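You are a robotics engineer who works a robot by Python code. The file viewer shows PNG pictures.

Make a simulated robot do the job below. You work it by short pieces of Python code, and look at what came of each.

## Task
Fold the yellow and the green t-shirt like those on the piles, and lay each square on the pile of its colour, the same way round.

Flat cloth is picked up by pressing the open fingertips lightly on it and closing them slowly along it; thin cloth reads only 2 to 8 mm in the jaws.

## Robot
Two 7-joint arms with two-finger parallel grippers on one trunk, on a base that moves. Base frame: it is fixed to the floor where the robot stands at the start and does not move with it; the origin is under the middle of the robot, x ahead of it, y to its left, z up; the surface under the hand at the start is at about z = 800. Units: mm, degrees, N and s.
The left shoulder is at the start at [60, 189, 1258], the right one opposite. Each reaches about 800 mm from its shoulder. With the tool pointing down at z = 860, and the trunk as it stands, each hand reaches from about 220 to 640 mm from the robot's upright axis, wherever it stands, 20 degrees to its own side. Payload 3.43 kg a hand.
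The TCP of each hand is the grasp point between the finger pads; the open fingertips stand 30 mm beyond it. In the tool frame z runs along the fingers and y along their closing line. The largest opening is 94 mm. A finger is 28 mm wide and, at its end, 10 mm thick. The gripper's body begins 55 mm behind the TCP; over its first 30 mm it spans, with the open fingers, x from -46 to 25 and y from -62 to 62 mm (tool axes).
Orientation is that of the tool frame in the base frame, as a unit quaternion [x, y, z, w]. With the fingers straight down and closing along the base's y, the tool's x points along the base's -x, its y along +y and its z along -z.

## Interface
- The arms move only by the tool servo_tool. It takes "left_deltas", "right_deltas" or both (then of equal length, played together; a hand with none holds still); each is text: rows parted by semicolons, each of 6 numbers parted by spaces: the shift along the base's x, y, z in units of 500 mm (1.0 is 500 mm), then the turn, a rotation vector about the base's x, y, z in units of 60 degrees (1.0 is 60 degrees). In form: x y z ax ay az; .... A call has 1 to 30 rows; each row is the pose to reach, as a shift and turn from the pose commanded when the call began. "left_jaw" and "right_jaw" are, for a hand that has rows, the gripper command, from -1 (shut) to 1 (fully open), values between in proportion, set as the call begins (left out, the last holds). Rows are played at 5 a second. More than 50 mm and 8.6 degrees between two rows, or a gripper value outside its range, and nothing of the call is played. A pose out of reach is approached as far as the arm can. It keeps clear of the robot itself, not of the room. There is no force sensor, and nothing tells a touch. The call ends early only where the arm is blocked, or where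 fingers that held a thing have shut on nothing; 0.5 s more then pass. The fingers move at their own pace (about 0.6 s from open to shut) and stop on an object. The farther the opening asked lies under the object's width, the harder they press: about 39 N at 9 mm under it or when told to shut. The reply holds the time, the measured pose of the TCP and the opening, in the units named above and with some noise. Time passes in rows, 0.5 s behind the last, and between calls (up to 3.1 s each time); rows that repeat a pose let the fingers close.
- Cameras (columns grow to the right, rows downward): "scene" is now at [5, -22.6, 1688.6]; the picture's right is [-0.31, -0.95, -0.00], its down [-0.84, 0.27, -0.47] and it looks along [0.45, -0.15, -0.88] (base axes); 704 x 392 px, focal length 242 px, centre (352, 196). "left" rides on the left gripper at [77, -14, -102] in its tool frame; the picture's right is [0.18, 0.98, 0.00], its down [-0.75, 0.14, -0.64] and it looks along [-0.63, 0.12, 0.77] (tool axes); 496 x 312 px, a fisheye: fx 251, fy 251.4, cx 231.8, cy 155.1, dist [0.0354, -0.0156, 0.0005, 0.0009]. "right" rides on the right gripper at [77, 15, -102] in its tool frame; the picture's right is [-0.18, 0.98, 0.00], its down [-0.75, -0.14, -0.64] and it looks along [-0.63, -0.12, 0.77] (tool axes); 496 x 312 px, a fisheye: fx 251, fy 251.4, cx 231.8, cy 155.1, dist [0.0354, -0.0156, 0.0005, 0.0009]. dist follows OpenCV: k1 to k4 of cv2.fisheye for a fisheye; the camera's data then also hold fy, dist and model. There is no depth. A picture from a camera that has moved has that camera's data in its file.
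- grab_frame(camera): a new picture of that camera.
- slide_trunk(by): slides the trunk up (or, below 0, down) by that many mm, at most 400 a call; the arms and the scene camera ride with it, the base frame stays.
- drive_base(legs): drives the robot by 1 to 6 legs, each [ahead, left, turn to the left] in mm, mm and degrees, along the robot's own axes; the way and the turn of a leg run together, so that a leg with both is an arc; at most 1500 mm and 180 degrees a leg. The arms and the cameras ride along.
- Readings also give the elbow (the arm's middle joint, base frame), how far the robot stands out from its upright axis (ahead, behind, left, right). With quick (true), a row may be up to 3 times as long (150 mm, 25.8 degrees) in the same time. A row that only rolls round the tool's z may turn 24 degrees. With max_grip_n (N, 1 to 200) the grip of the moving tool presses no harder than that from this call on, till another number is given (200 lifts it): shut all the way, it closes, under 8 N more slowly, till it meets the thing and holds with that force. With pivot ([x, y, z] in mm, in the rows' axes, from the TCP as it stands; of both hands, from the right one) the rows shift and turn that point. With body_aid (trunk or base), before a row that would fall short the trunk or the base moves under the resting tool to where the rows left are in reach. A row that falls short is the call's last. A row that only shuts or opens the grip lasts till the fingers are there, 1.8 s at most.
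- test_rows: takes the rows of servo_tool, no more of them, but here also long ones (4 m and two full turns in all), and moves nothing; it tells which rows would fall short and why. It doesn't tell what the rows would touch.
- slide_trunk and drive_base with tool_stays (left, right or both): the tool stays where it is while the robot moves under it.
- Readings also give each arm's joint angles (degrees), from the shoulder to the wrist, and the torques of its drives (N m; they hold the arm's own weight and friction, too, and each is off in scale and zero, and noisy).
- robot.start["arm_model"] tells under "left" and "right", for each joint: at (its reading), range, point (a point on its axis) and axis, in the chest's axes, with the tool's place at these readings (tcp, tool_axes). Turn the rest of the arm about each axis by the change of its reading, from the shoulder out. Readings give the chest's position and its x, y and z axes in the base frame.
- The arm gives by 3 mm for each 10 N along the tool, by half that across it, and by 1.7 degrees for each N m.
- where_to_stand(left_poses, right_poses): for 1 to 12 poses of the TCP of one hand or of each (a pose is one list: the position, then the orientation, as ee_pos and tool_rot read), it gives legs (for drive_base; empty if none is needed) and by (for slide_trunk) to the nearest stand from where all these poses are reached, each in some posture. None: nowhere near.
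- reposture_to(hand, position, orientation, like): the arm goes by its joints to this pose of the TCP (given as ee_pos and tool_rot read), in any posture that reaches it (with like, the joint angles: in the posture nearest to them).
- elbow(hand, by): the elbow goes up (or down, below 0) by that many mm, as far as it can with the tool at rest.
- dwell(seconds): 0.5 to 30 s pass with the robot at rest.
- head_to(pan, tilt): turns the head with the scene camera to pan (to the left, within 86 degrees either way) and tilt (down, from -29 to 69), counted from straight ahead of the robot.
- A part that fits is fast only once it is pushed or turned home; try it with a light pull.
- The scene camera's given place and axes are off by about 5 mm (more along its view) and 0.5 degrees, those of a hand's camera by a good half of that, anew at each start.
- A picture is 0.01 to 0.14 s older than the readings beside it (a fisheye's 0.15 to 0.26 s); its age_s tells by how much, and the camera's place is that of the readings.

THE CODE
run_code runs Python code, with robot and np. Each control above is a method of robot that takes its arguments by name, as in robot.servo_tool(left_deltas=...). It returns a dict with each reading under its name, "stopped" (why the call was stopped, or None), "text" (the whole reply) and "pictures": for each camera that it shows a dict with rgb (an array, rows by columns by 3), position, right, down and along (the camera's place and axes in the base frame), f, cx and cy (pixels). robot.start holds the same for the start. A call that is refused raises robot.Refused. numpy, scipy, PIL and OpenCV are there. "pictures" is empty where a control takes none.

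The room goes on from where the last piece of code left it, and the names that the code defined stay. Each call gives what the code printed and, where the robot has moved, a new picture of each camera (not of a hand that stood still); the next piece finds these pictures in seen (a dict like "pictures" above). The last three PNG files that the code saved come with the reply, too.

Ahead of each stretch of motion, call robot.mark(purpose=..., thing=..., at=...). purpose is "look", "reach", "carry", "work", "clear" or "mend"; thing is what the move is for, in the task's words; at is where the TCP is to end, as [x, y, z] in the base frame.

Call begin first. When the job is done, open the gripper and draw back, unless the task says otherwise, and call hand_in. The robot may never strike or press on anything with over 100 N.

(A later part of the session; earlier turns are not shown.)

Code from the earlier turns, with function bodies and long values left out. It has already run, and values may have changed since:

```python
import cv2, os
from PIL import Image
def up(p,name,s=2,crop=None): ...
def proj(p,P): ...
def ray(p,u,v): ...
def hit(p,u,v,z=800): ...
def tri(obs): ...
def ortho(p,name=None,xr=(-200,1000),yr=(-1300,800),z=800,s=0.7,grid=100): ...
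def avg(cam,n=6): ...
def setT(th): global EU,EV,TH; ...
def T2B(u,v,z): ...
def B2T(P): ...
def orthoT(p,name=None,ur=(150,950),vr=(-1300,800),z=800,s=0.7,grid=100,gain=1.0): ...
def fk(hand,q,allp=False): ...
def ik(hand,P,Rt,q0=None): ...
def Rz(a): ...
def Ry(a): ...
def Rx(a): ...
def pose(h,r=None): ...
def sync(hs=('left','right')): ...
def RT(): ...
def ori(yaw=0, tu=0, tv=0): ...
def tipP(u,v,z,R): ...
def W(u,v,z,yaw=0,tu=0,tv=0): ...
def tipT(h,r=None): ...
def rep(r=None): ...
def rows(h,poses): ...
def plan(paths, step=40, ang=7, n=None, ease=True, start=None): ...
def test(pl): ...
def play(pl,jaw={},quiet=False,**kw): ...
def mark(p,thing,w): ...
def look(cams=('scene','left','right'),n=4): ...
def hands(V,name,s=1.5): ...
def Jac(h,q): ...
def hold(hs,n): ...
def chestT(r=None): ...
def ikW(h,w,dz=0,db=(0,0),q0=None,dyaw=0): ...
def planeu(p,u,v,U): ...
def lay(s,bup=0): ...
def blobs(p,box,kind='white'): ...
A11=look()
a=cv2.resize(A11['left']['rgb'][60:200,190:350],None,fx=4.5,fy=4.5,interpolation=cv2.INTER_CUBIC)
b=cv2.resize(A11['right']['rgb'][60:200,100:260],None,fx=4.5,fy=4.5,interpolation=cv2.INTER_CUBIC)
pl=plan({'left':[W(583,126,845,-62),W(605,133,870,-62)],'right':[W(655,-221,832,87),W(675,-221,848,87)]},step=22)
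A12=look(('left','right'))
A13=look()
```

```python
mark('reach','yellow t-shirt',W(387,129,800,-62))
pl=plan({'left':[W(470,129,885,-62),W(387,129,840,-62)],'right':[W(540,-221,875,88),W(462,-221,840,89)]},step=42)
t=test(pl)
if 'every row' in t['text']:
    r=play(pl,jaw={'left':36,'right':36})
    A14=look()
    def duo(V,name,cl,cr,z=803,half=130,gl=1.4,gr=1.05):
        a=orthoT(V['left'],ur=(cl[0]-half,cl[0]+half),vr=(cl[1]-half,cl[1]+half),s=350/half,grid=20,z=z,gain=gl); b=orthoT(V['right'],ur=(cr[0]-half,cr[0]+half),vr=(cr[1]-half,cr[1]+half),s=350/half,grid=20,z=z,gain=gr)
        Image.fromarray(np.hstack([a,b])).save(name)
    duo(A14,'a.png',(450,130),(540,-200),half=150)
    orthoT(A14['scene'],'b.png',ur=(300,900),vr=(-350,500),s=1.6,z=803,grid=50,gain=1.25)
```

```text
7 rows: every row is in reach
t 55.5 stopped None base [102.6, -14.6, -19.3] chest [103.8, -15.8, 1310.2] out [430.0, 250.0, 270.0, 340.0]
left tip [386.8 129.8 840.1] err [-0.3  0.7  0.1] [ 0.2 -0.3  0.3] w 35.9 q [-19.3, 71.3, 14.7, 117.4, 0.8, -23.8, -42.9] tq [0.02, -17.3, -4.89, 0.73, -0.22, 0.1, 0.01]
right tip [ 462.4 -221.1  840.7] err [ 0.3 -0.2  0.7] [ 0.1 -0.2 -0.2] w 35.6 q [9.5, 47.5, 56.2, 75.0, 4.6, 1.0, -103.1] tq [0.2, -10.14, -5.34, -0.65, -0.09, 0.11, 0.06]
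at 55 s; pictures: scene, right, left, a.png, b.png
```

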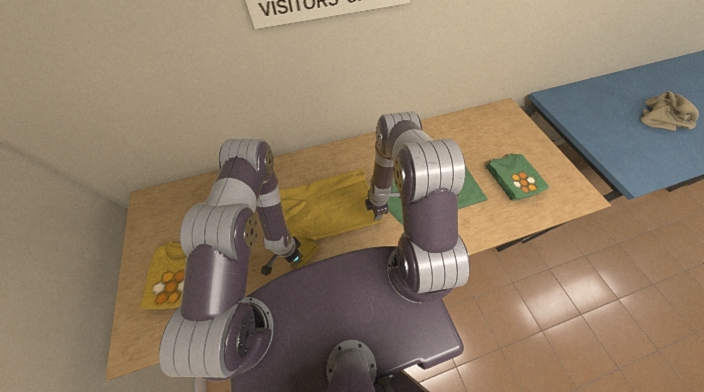

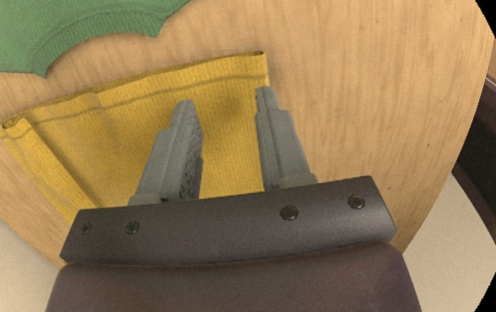

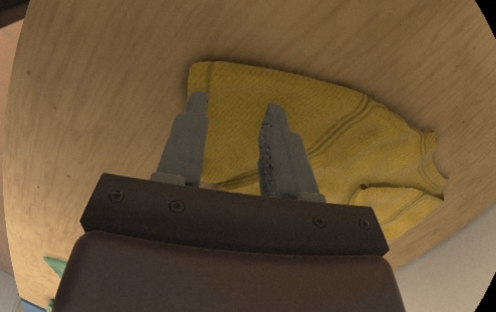

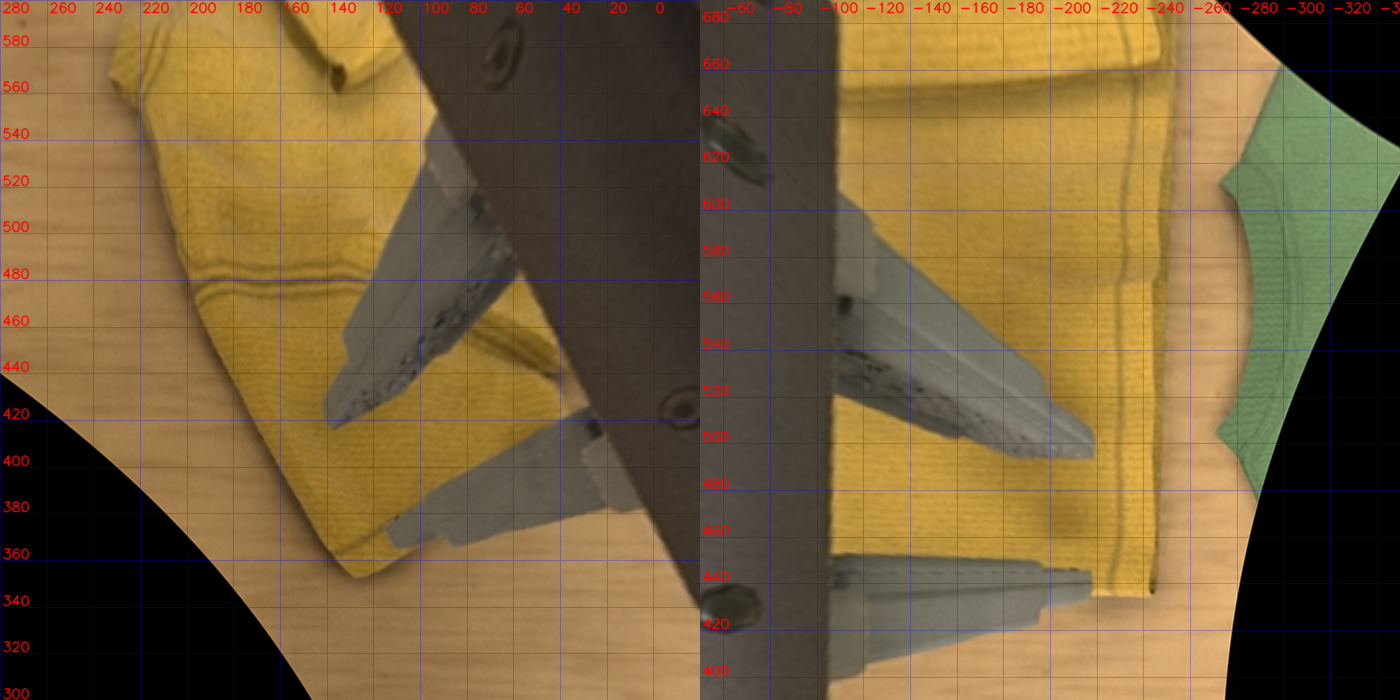

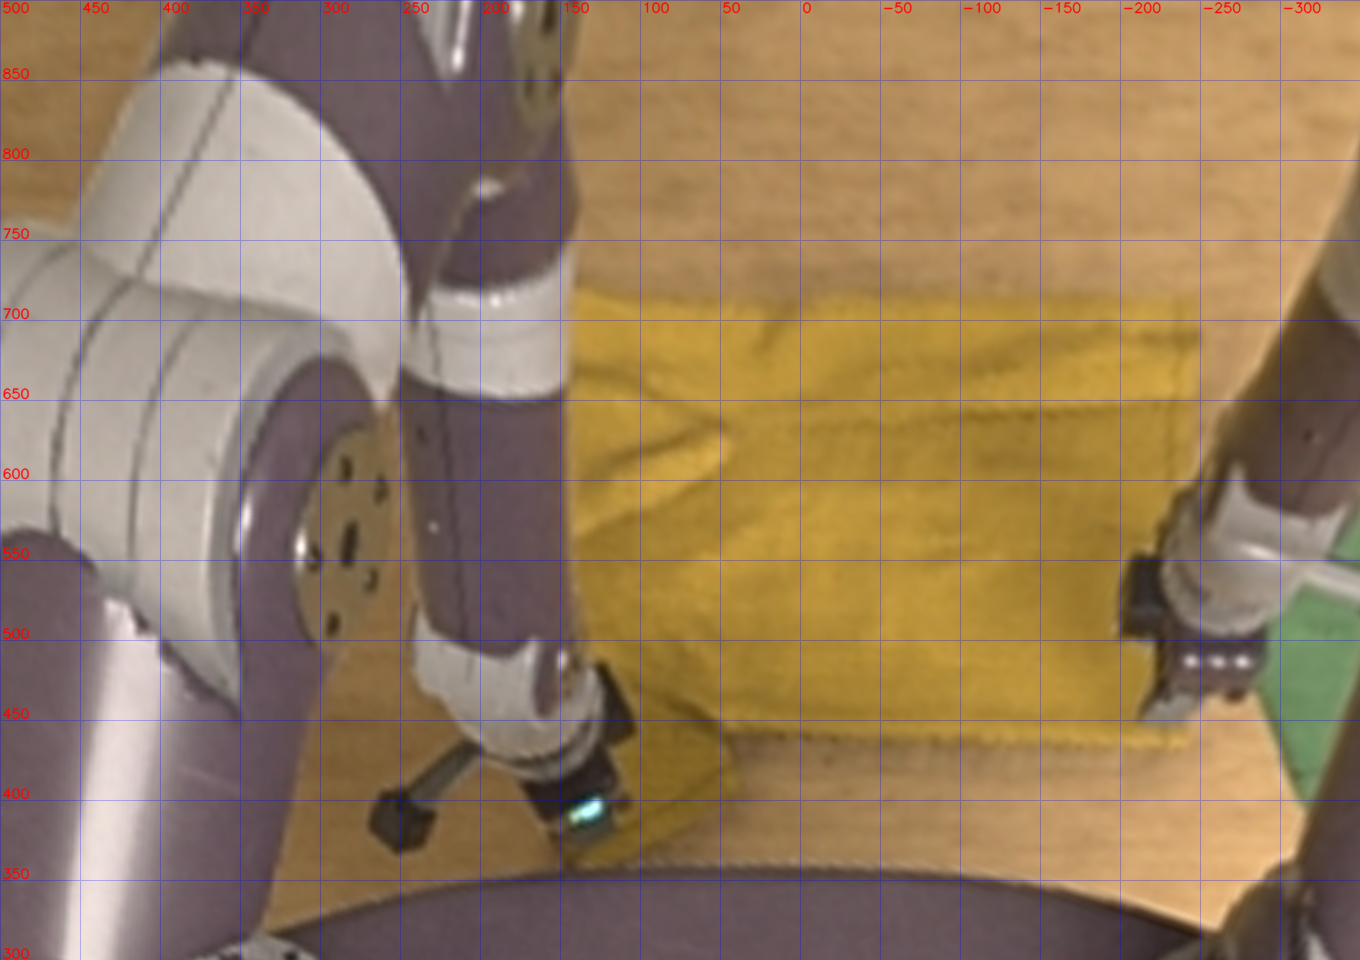

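```python
def pinch(tg,n=7,f=30):
    r=play(plan({h:[tg[h]] for h in tg},step=16)); 
    r=play(hold(tg,n),jaw={h:0 for h in tg},max_grip_n=f); return r
mark('reach','yellow t-shirt',W(381,121,799,-62))
r=pinch({'left':W(381,120,798.5,-62),'right':W(457,-222,799.5,89)})
A15=look()
hands(A15,'a.png')
orthoT(A15['scene'],'b.png',ur=(300,900),vr=(-350,500),s=1.6,z=803,grid=50,gain=1.25)
```

```text
t 56.9 stopped None base [102.6, -14.6, -19.3] chest [102.9, -15.3, 1309.0] out [420.0, 250.0, 270.0, 340.0]
left tip [380.8 120.8 800.1] err [-0.3  0.6  1.6] [ 0.3 -0.2  0.3] w 35.9 q [-22.0, 78.3, 15.1, 110.4, 1.0, -24.1, -40.4] tq [-0.34, -14.74, -4.35, 0.39, -0.38, 0.25, -0.02]
right tip [ 457.4 -222.   802.8] err [0.2 0.  3.3] [-0.  -0.3 -0.2] w 35.6 q [9.9, 60.9, 44.6, 78.2, -1.1, -4.1, -97.8] tq [0.07, -7.92, -3.32, -0.36, 0.07, 0.15, 0.01]
t 59.4 stopped None base [102.6, -14.6, -19.3] chest [103.2, -15.6, 1308.8] out [420.0, 250.0, 270.0, 340.0]
left tip [380.7 120.5 800.1] err [-0.3  0.4  1.6] [ 0.2 -0.1  0.4] w 3.5 q [-21.9, 78.2, 15.1, 110.4, 0.7, -23.7, -40.2] tq [-0.49, -15.27, -4.31, 0.4, -0.17, 0.03, -0.04]
right tip [ 457.7 -222.1  802.9] err [ 0.5 -0.   3.4] [-0.1 -0.5 -0.2] w 2.7 q [9.9, 60.7, 44.7, 78.4, -1.1, -4.4, -97.9] tq [0.44, -7.97, -2.62, 0.57, 0.01, 0.34, 0.03]
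at 59 s; pictures: scene, right, left, a.png, b.png
```

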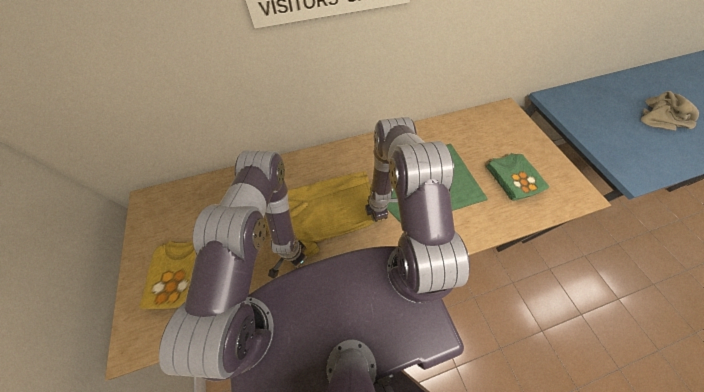

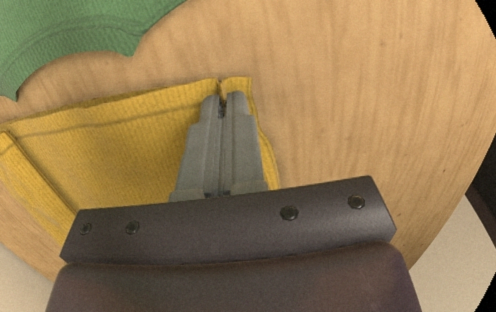

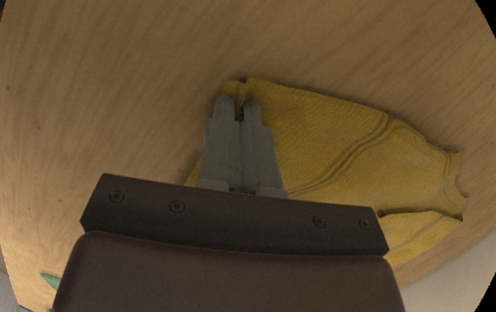

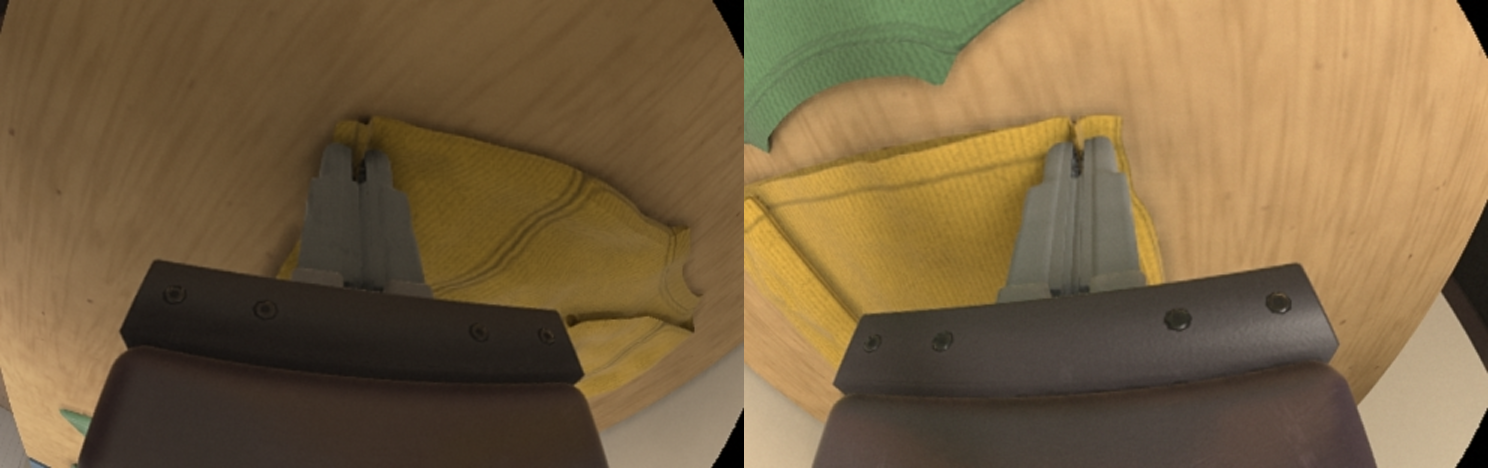

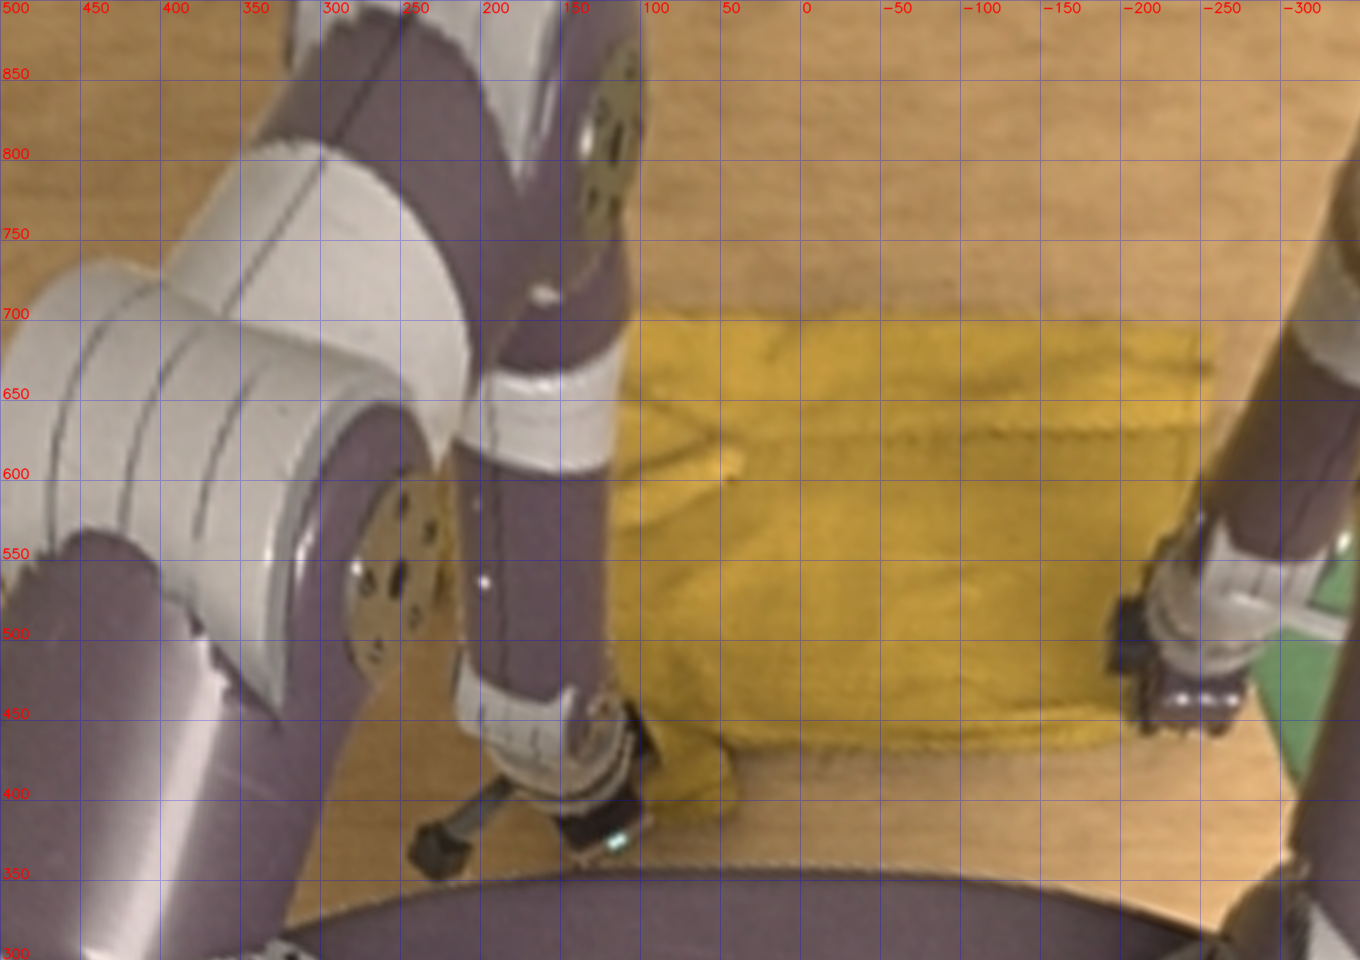

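```python
mark('work','yellow t-shirt',W(637,116,826,-118))
pl=plan({'left':[W(410,120,872,-70),W(505,118,912,-90),W(598,117,880,-110),W(637,116,828,-118)],
         'right':[W(467,-222,828,89),W(503,-222,845,90),W(535,-223,834,91),W(549,-223,818,91)]},step=26)
t=test(pl)
if 'every row' in t['text']:
    r=play(pl)
    A16=look()
    hands(A16,'a.png')
    orthoT(A16['scene'],'b.png',ur=(300,900),vr=(-350,500),s=1.6,z=806,grid=50,gain=1.25)
```

```text
15 rows: every row is in reach
t 62.9 stopped None base [102.6, -14.6, -19.3] chest [104.6, -16.3, 1308.4] out [590.0, 250.0, 260.0, 340.0]
left tip [637.9 116.7 827.3] err [ 0.7  0.9 -0.7] [-0.3 -0.3  0.5] w 3.5 q [-10.6, 90.8, -5.2, 65.5, 0.4, 28.4, -107.1] tq [-0.45, -24.74, -10.35, -3.3, -0.22, -0.13, -0.06]
right tip [ 548.4 -223.4  818.2] err [-0.8 -0.3  0.2] [-0.1 -0.3 -0.4] w 2.7 q [7.6, 66.8, 32.4, 68.6, -0.4, 11.8, -98.2] tq [0.17, -12.87, -6.32, -1.96, -0.06, 0.04, 0.05]
at 63 s; pictures: scene, right, left, a.png, b.png
```

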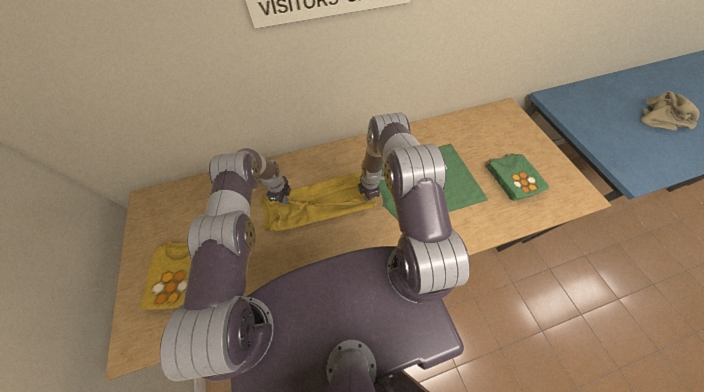

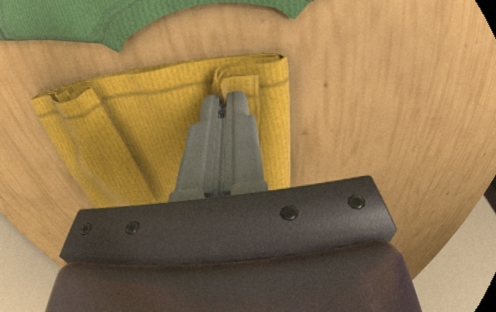

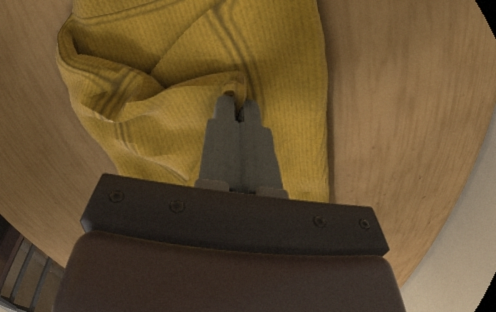

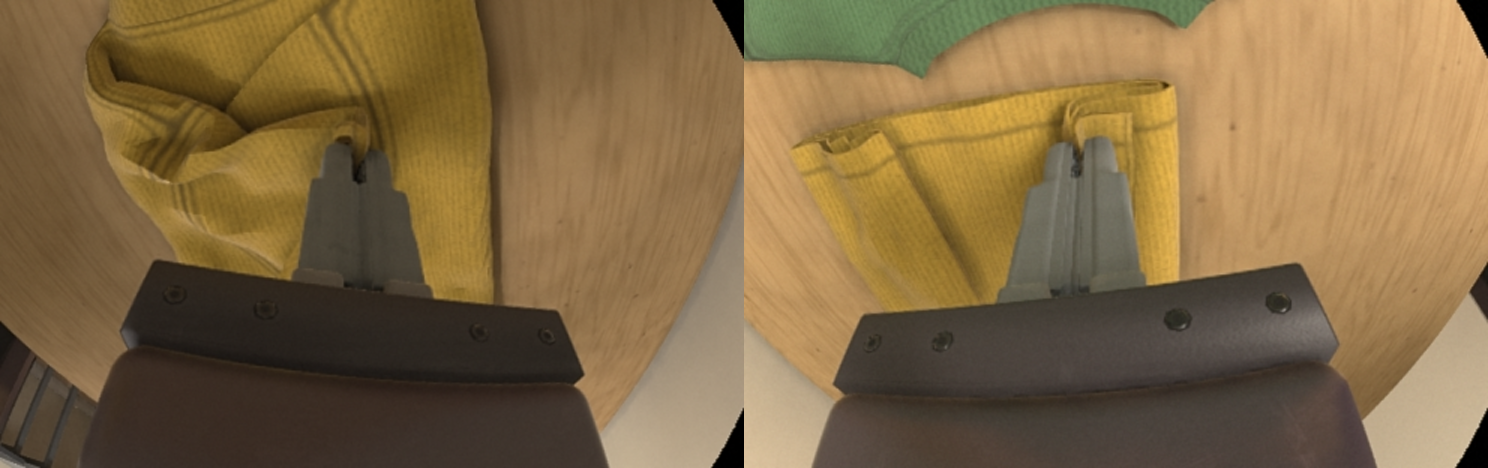

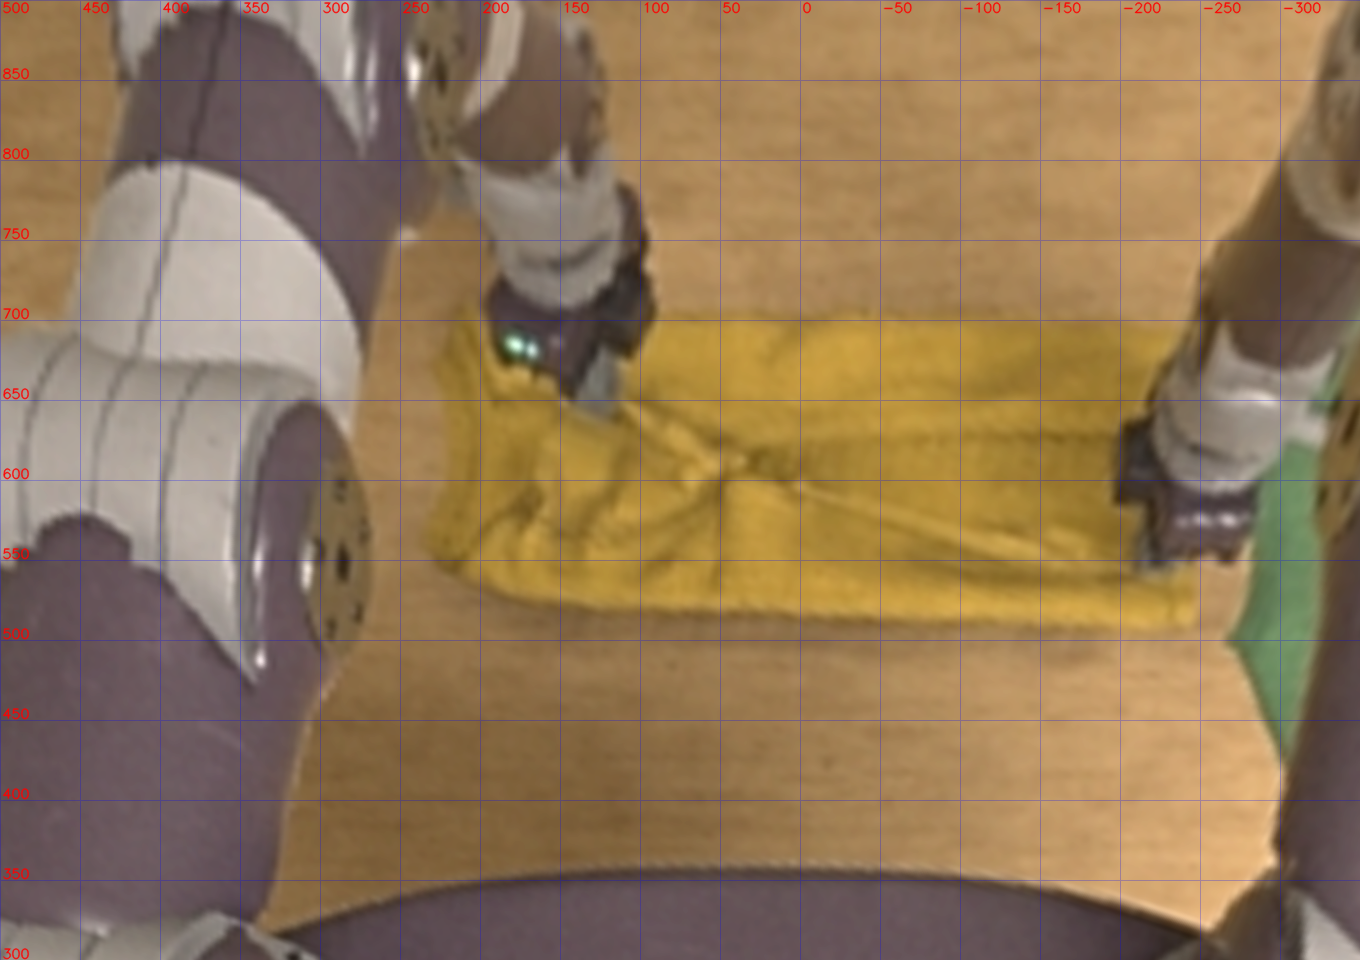

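```python
duo(A16,'a.png',(610,130),(610,-200),z=812,half=130,gl=1.3)
up(np.clip(A16['left']['rgb']*1.4,0,255).astype(np.uint8),'b.png',4,(30,0,360,210))
```

```text
at 63 s; pictures: a.png, b.png
```

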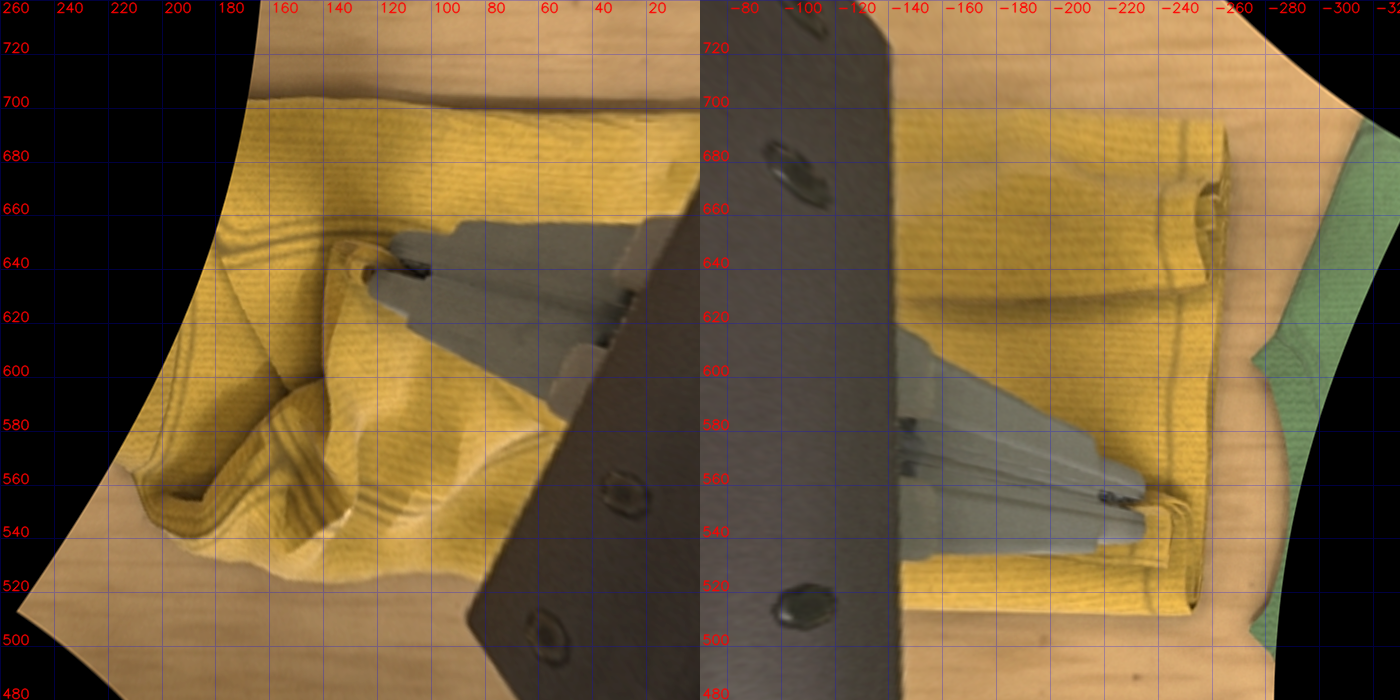

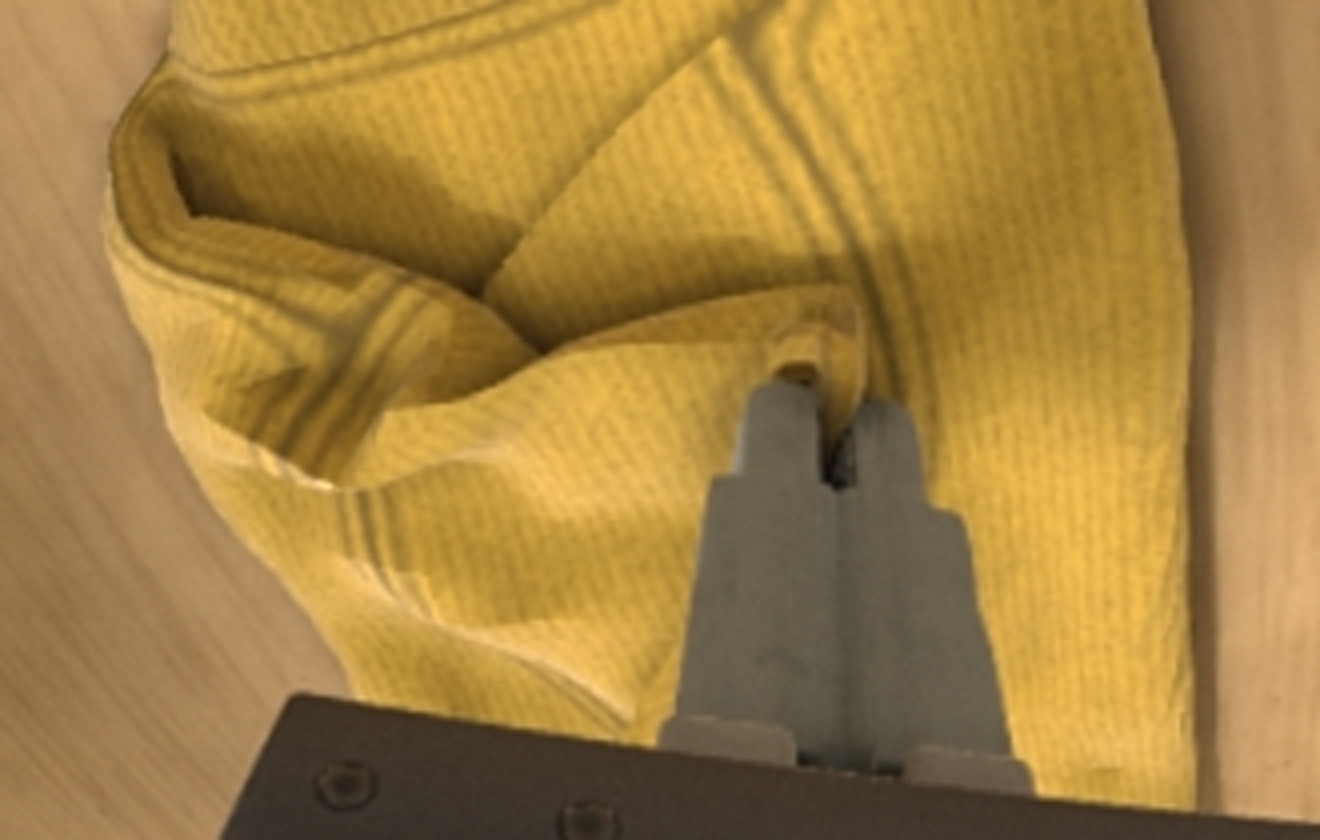

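```python
mark('mend','yellow t-shirt',W(640,114,830,-118))
pl=plan({'left':[W(600,117,895,-110),W(535,118,933,-96),W(495,118,936,-88)],
         'right':[W(538,-223,836,91),W(515,-223,851,90),W(500,-223,852,90)]},step=26)
r=play(pl)
A17=look()
hands(A17,'a.png')
orthoT(A17['scene'],'b.png',ur=(300,900),vr=(-350,500),s=1.6,z=806,grid=50,gain=1.25)
```

```text
t 65.2 stopped None base [102.6, -14.6, -19.3] chest [103.8, -16.1, 1308.5] out [450.0, 250.0, 270.0, 340.0]
left tip [495.9 118.4 936.2] err [0.7 0.4 0.2] [-0.  -0.4 -0. ] w 3.5 q [-14.9, 55.0, 8.6, 112.1, -2.2, 3.8, -70.7] tq [-0.03, -18.54, -8.36, -1.72, 0.08, 0.17, 0.0]
right tip [ 500.1 -223.1  852.7] err [-0.  -0.1  0.7] [ 0.  -0.2 -0.3] w 2.7 q [8.7, 54.6, 39.1, 81.8, -0.5, 4.2, -98.1] tq [0.11, -11.9, -5.67, -1.12, -0.07, 0.05, 0.03]
at 65 s; pictures: scene, right, left, a.png, b.png
```

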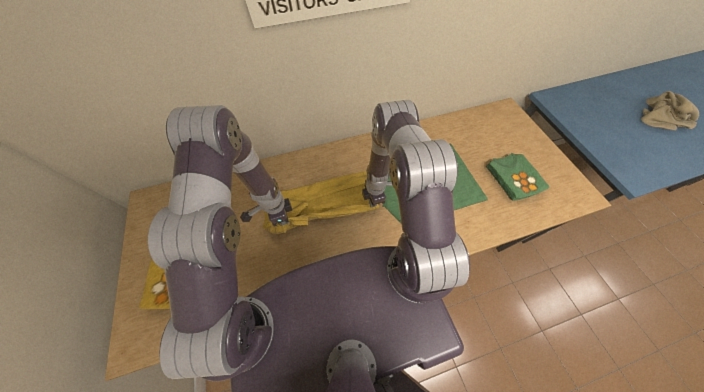

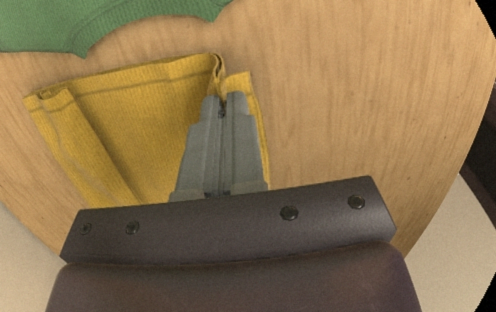

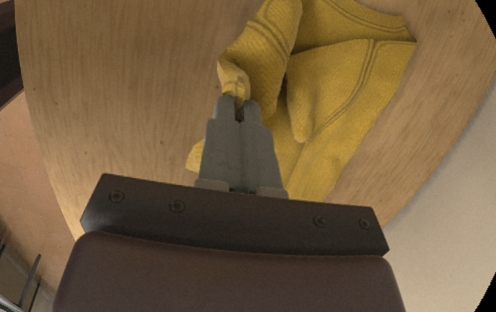

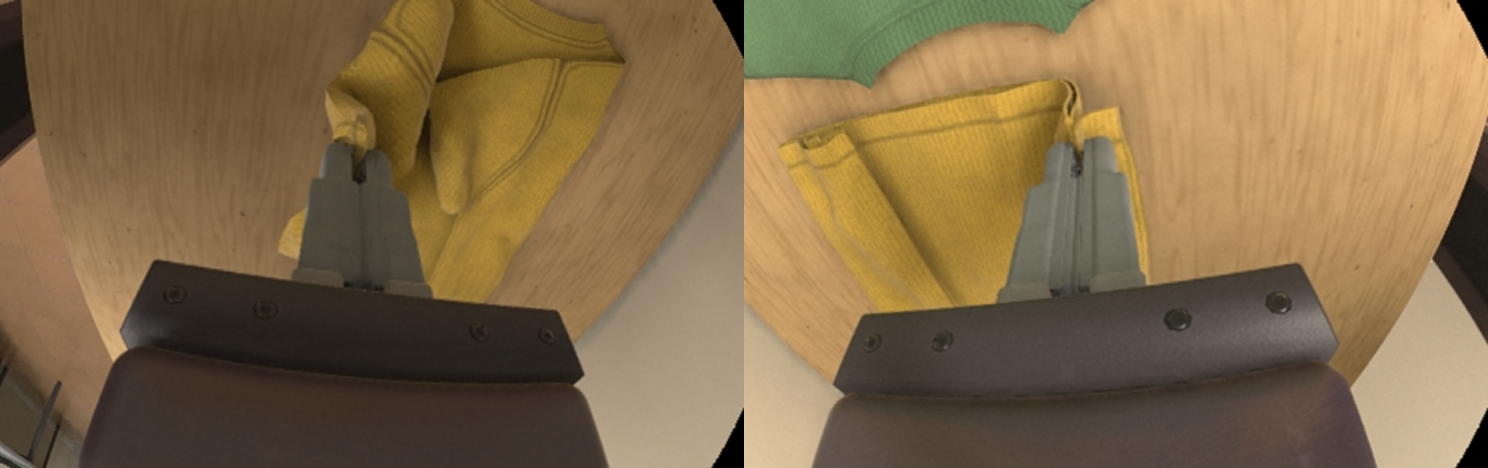

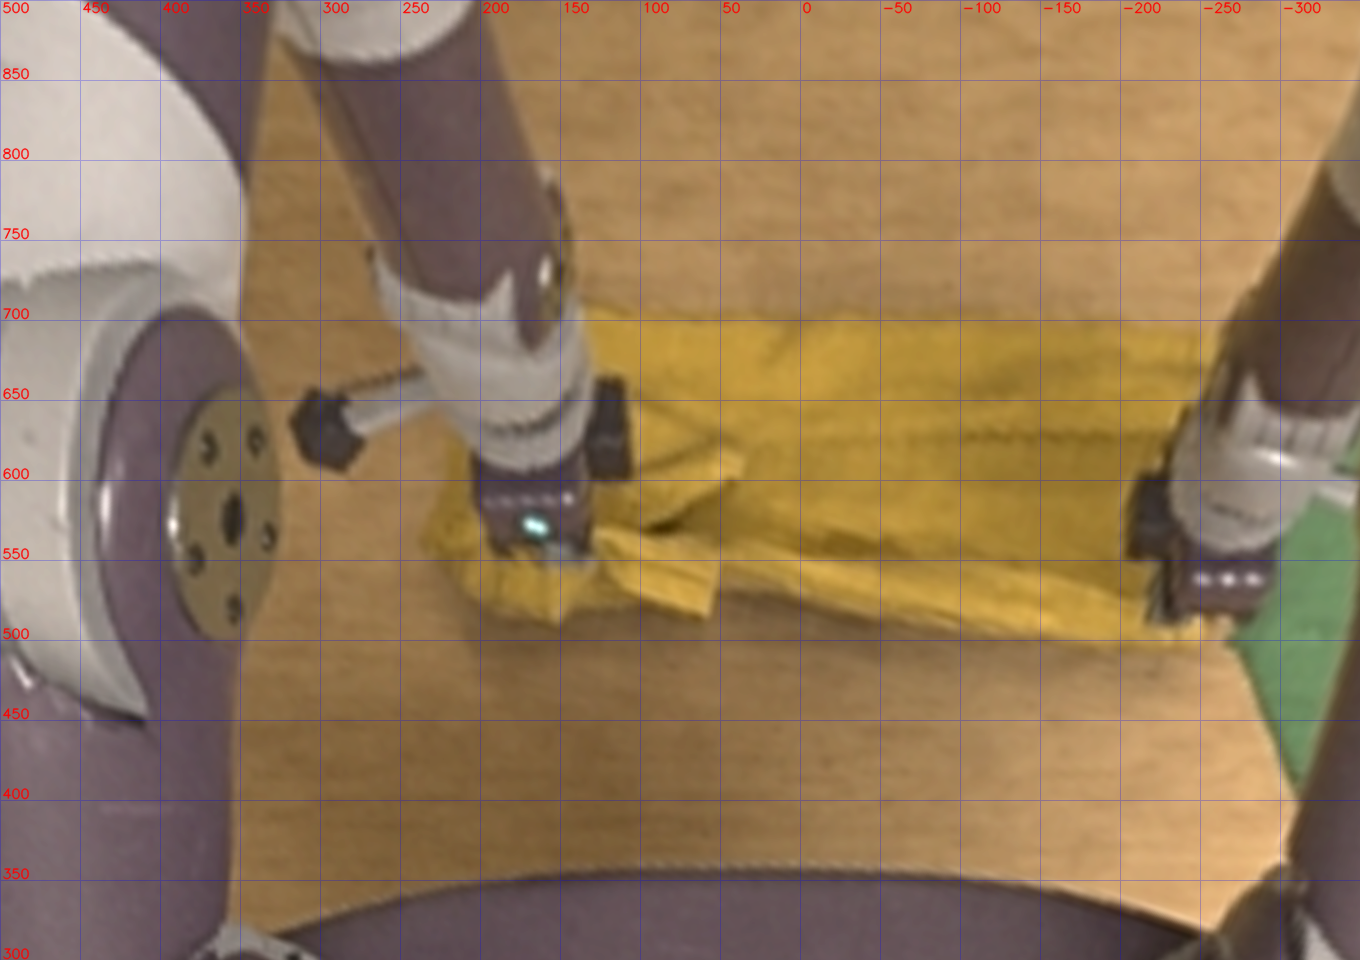

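```python
pl=plan({'left':[W(430,118,895,-66,0,18)],'right':[W(475,-222,838,89)]},step=26)
r=play(pl,quiet=True)
B1=look(('left',))
pl=plan({'left':[W(505,116,932,-70,0,32),W(570,114,912,-78,0,28)],'right':[W(503,-222,850,90),W(528,-223,843,90)]},step=24)
t=test(pl)
if 'every row' in t['text']:
    r=play(pl)
    A18=look()
    Image.fromarray(np.clip(1.3*np.hstack([cv2.resize(V['left']['rgb'],None,fx=1.5,fy=1.5,interpolation=cv2.INTER_CUBIC) for V in (B1,A18)]),0,255).astype(np.uint8)).save('a.png')
    orthoT(A18['scene'],'b.png',ur=(300,900),vr=(-350,500),s=1.6,z=806,grid=50,gain=1.25)
```

```text
8 rows: every row is in reach
t 69.2 stopped None base [102.6, -14.6, -19.3] chest [104.1, -16.6, 1310.4] out [520.0, 250.0, 280.0, 340.0]
left tip [570.4 114.2 912. ] err [ 0.3  0.1 -0.1] [ 0.2 -0.3  0.4] w 3.5 q [-26.5, 62.5, 29.4, 60.6, -35.6, 46.8, -21.8] tq [-0.59, -22.9, -9.76, -2.93, -0.63, 0.67, 0.01]
right tip [ 527.9 -223.1  843.4] err [-0.2 -0.1  0.4] [ 0.1 -0.1 -0.4] w 2.7 q [8.1, 63.1, 28.5, 80.9, 0.3, 7.4, -98.1] tq [0.99, -12.26, -6.25, -1.86, 0.04, 0.07, -0.04]
at 69 s; pictures: scene, right, left, a.png, b.png
```

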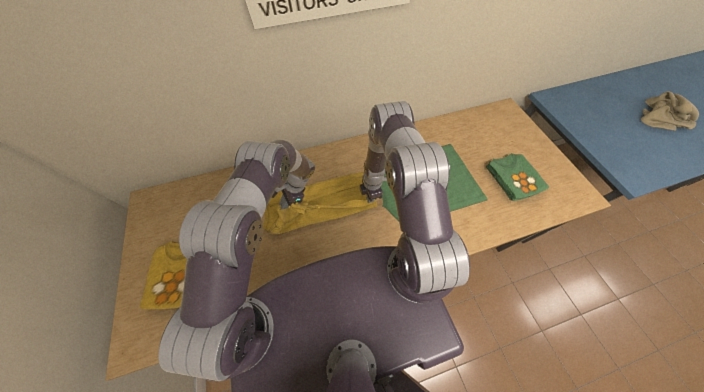

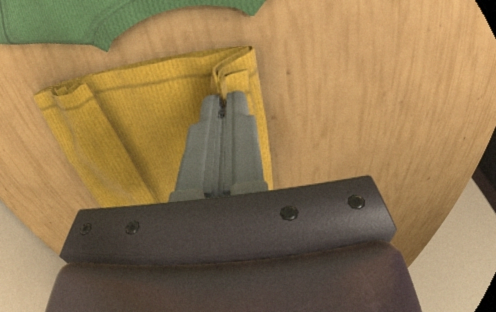

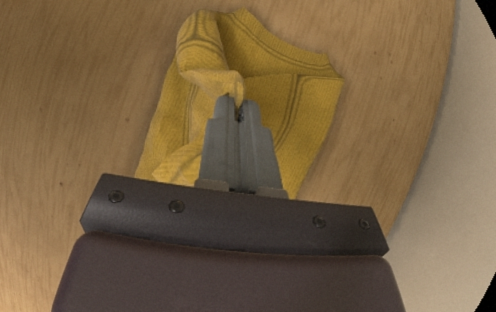

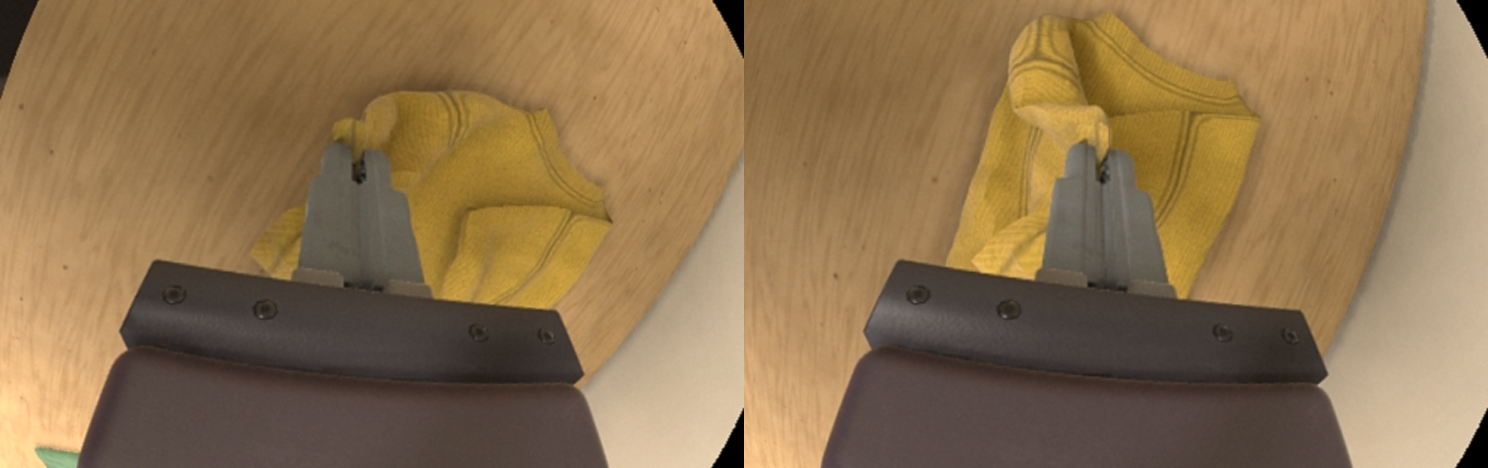

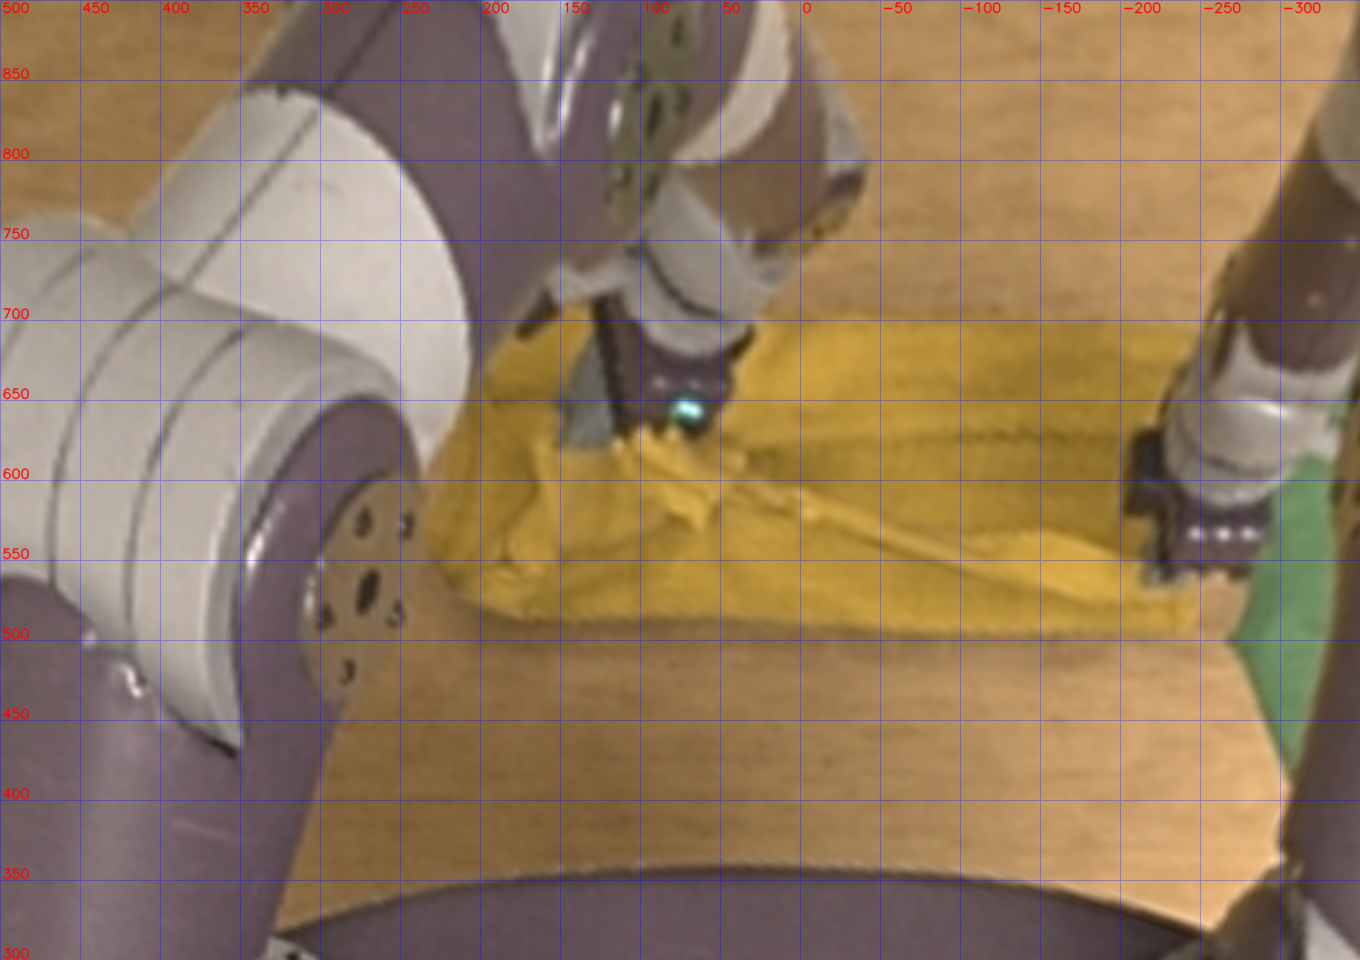

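```python
mark('work','yellow t-shirt',W(640,114,829,-105))
pl=plan({'left':[W(615,114,876,-92,0,18),W(640,114,829,-105,0,4)],'right':[W(541,-223,832,91),W(549,-223,817,91)]},step=22)
r=play(pl)
A19=look()
hands(A19,'a.png')
orthoT(A19['scene'],'b.png',ur=(300,900),vr=(-350,500),s=1.6,z=806,grid=50,gain=1.25)
```

```text
t 71.8 stopped None base [102.6, -14.6, -19.3] chest [104.5, -16.4, 1310.4] out [590.0, 250.0, 270.0, 340.0]
left tip [639.6 114.5 828.8] err [-0.6  0.4 -0.2] [ 0.1 -0.3  0.2] w 3.5 q [-12.9, 82.7, 16.6, 47.2, -7.4, 34.2, -85.5] tq [-0.53, -24.55, -10.49, -3.7, -0.32, 0.08, -0.05]
right tip [ 548.8 -223.3  817.6] err [-0.2 -0.3  0.6] [ 0.1 -0.1 -0.1] w 2.7 q [7.7, 70.4, 25.6, 73.0, 0.4, 10.7, -99.2] tq [0.49, -13.15, -6.28, -1.83, -0.03, 0.04, 0.0]
at 72 s; pictures: scene, right, left, a.png, b.png
```

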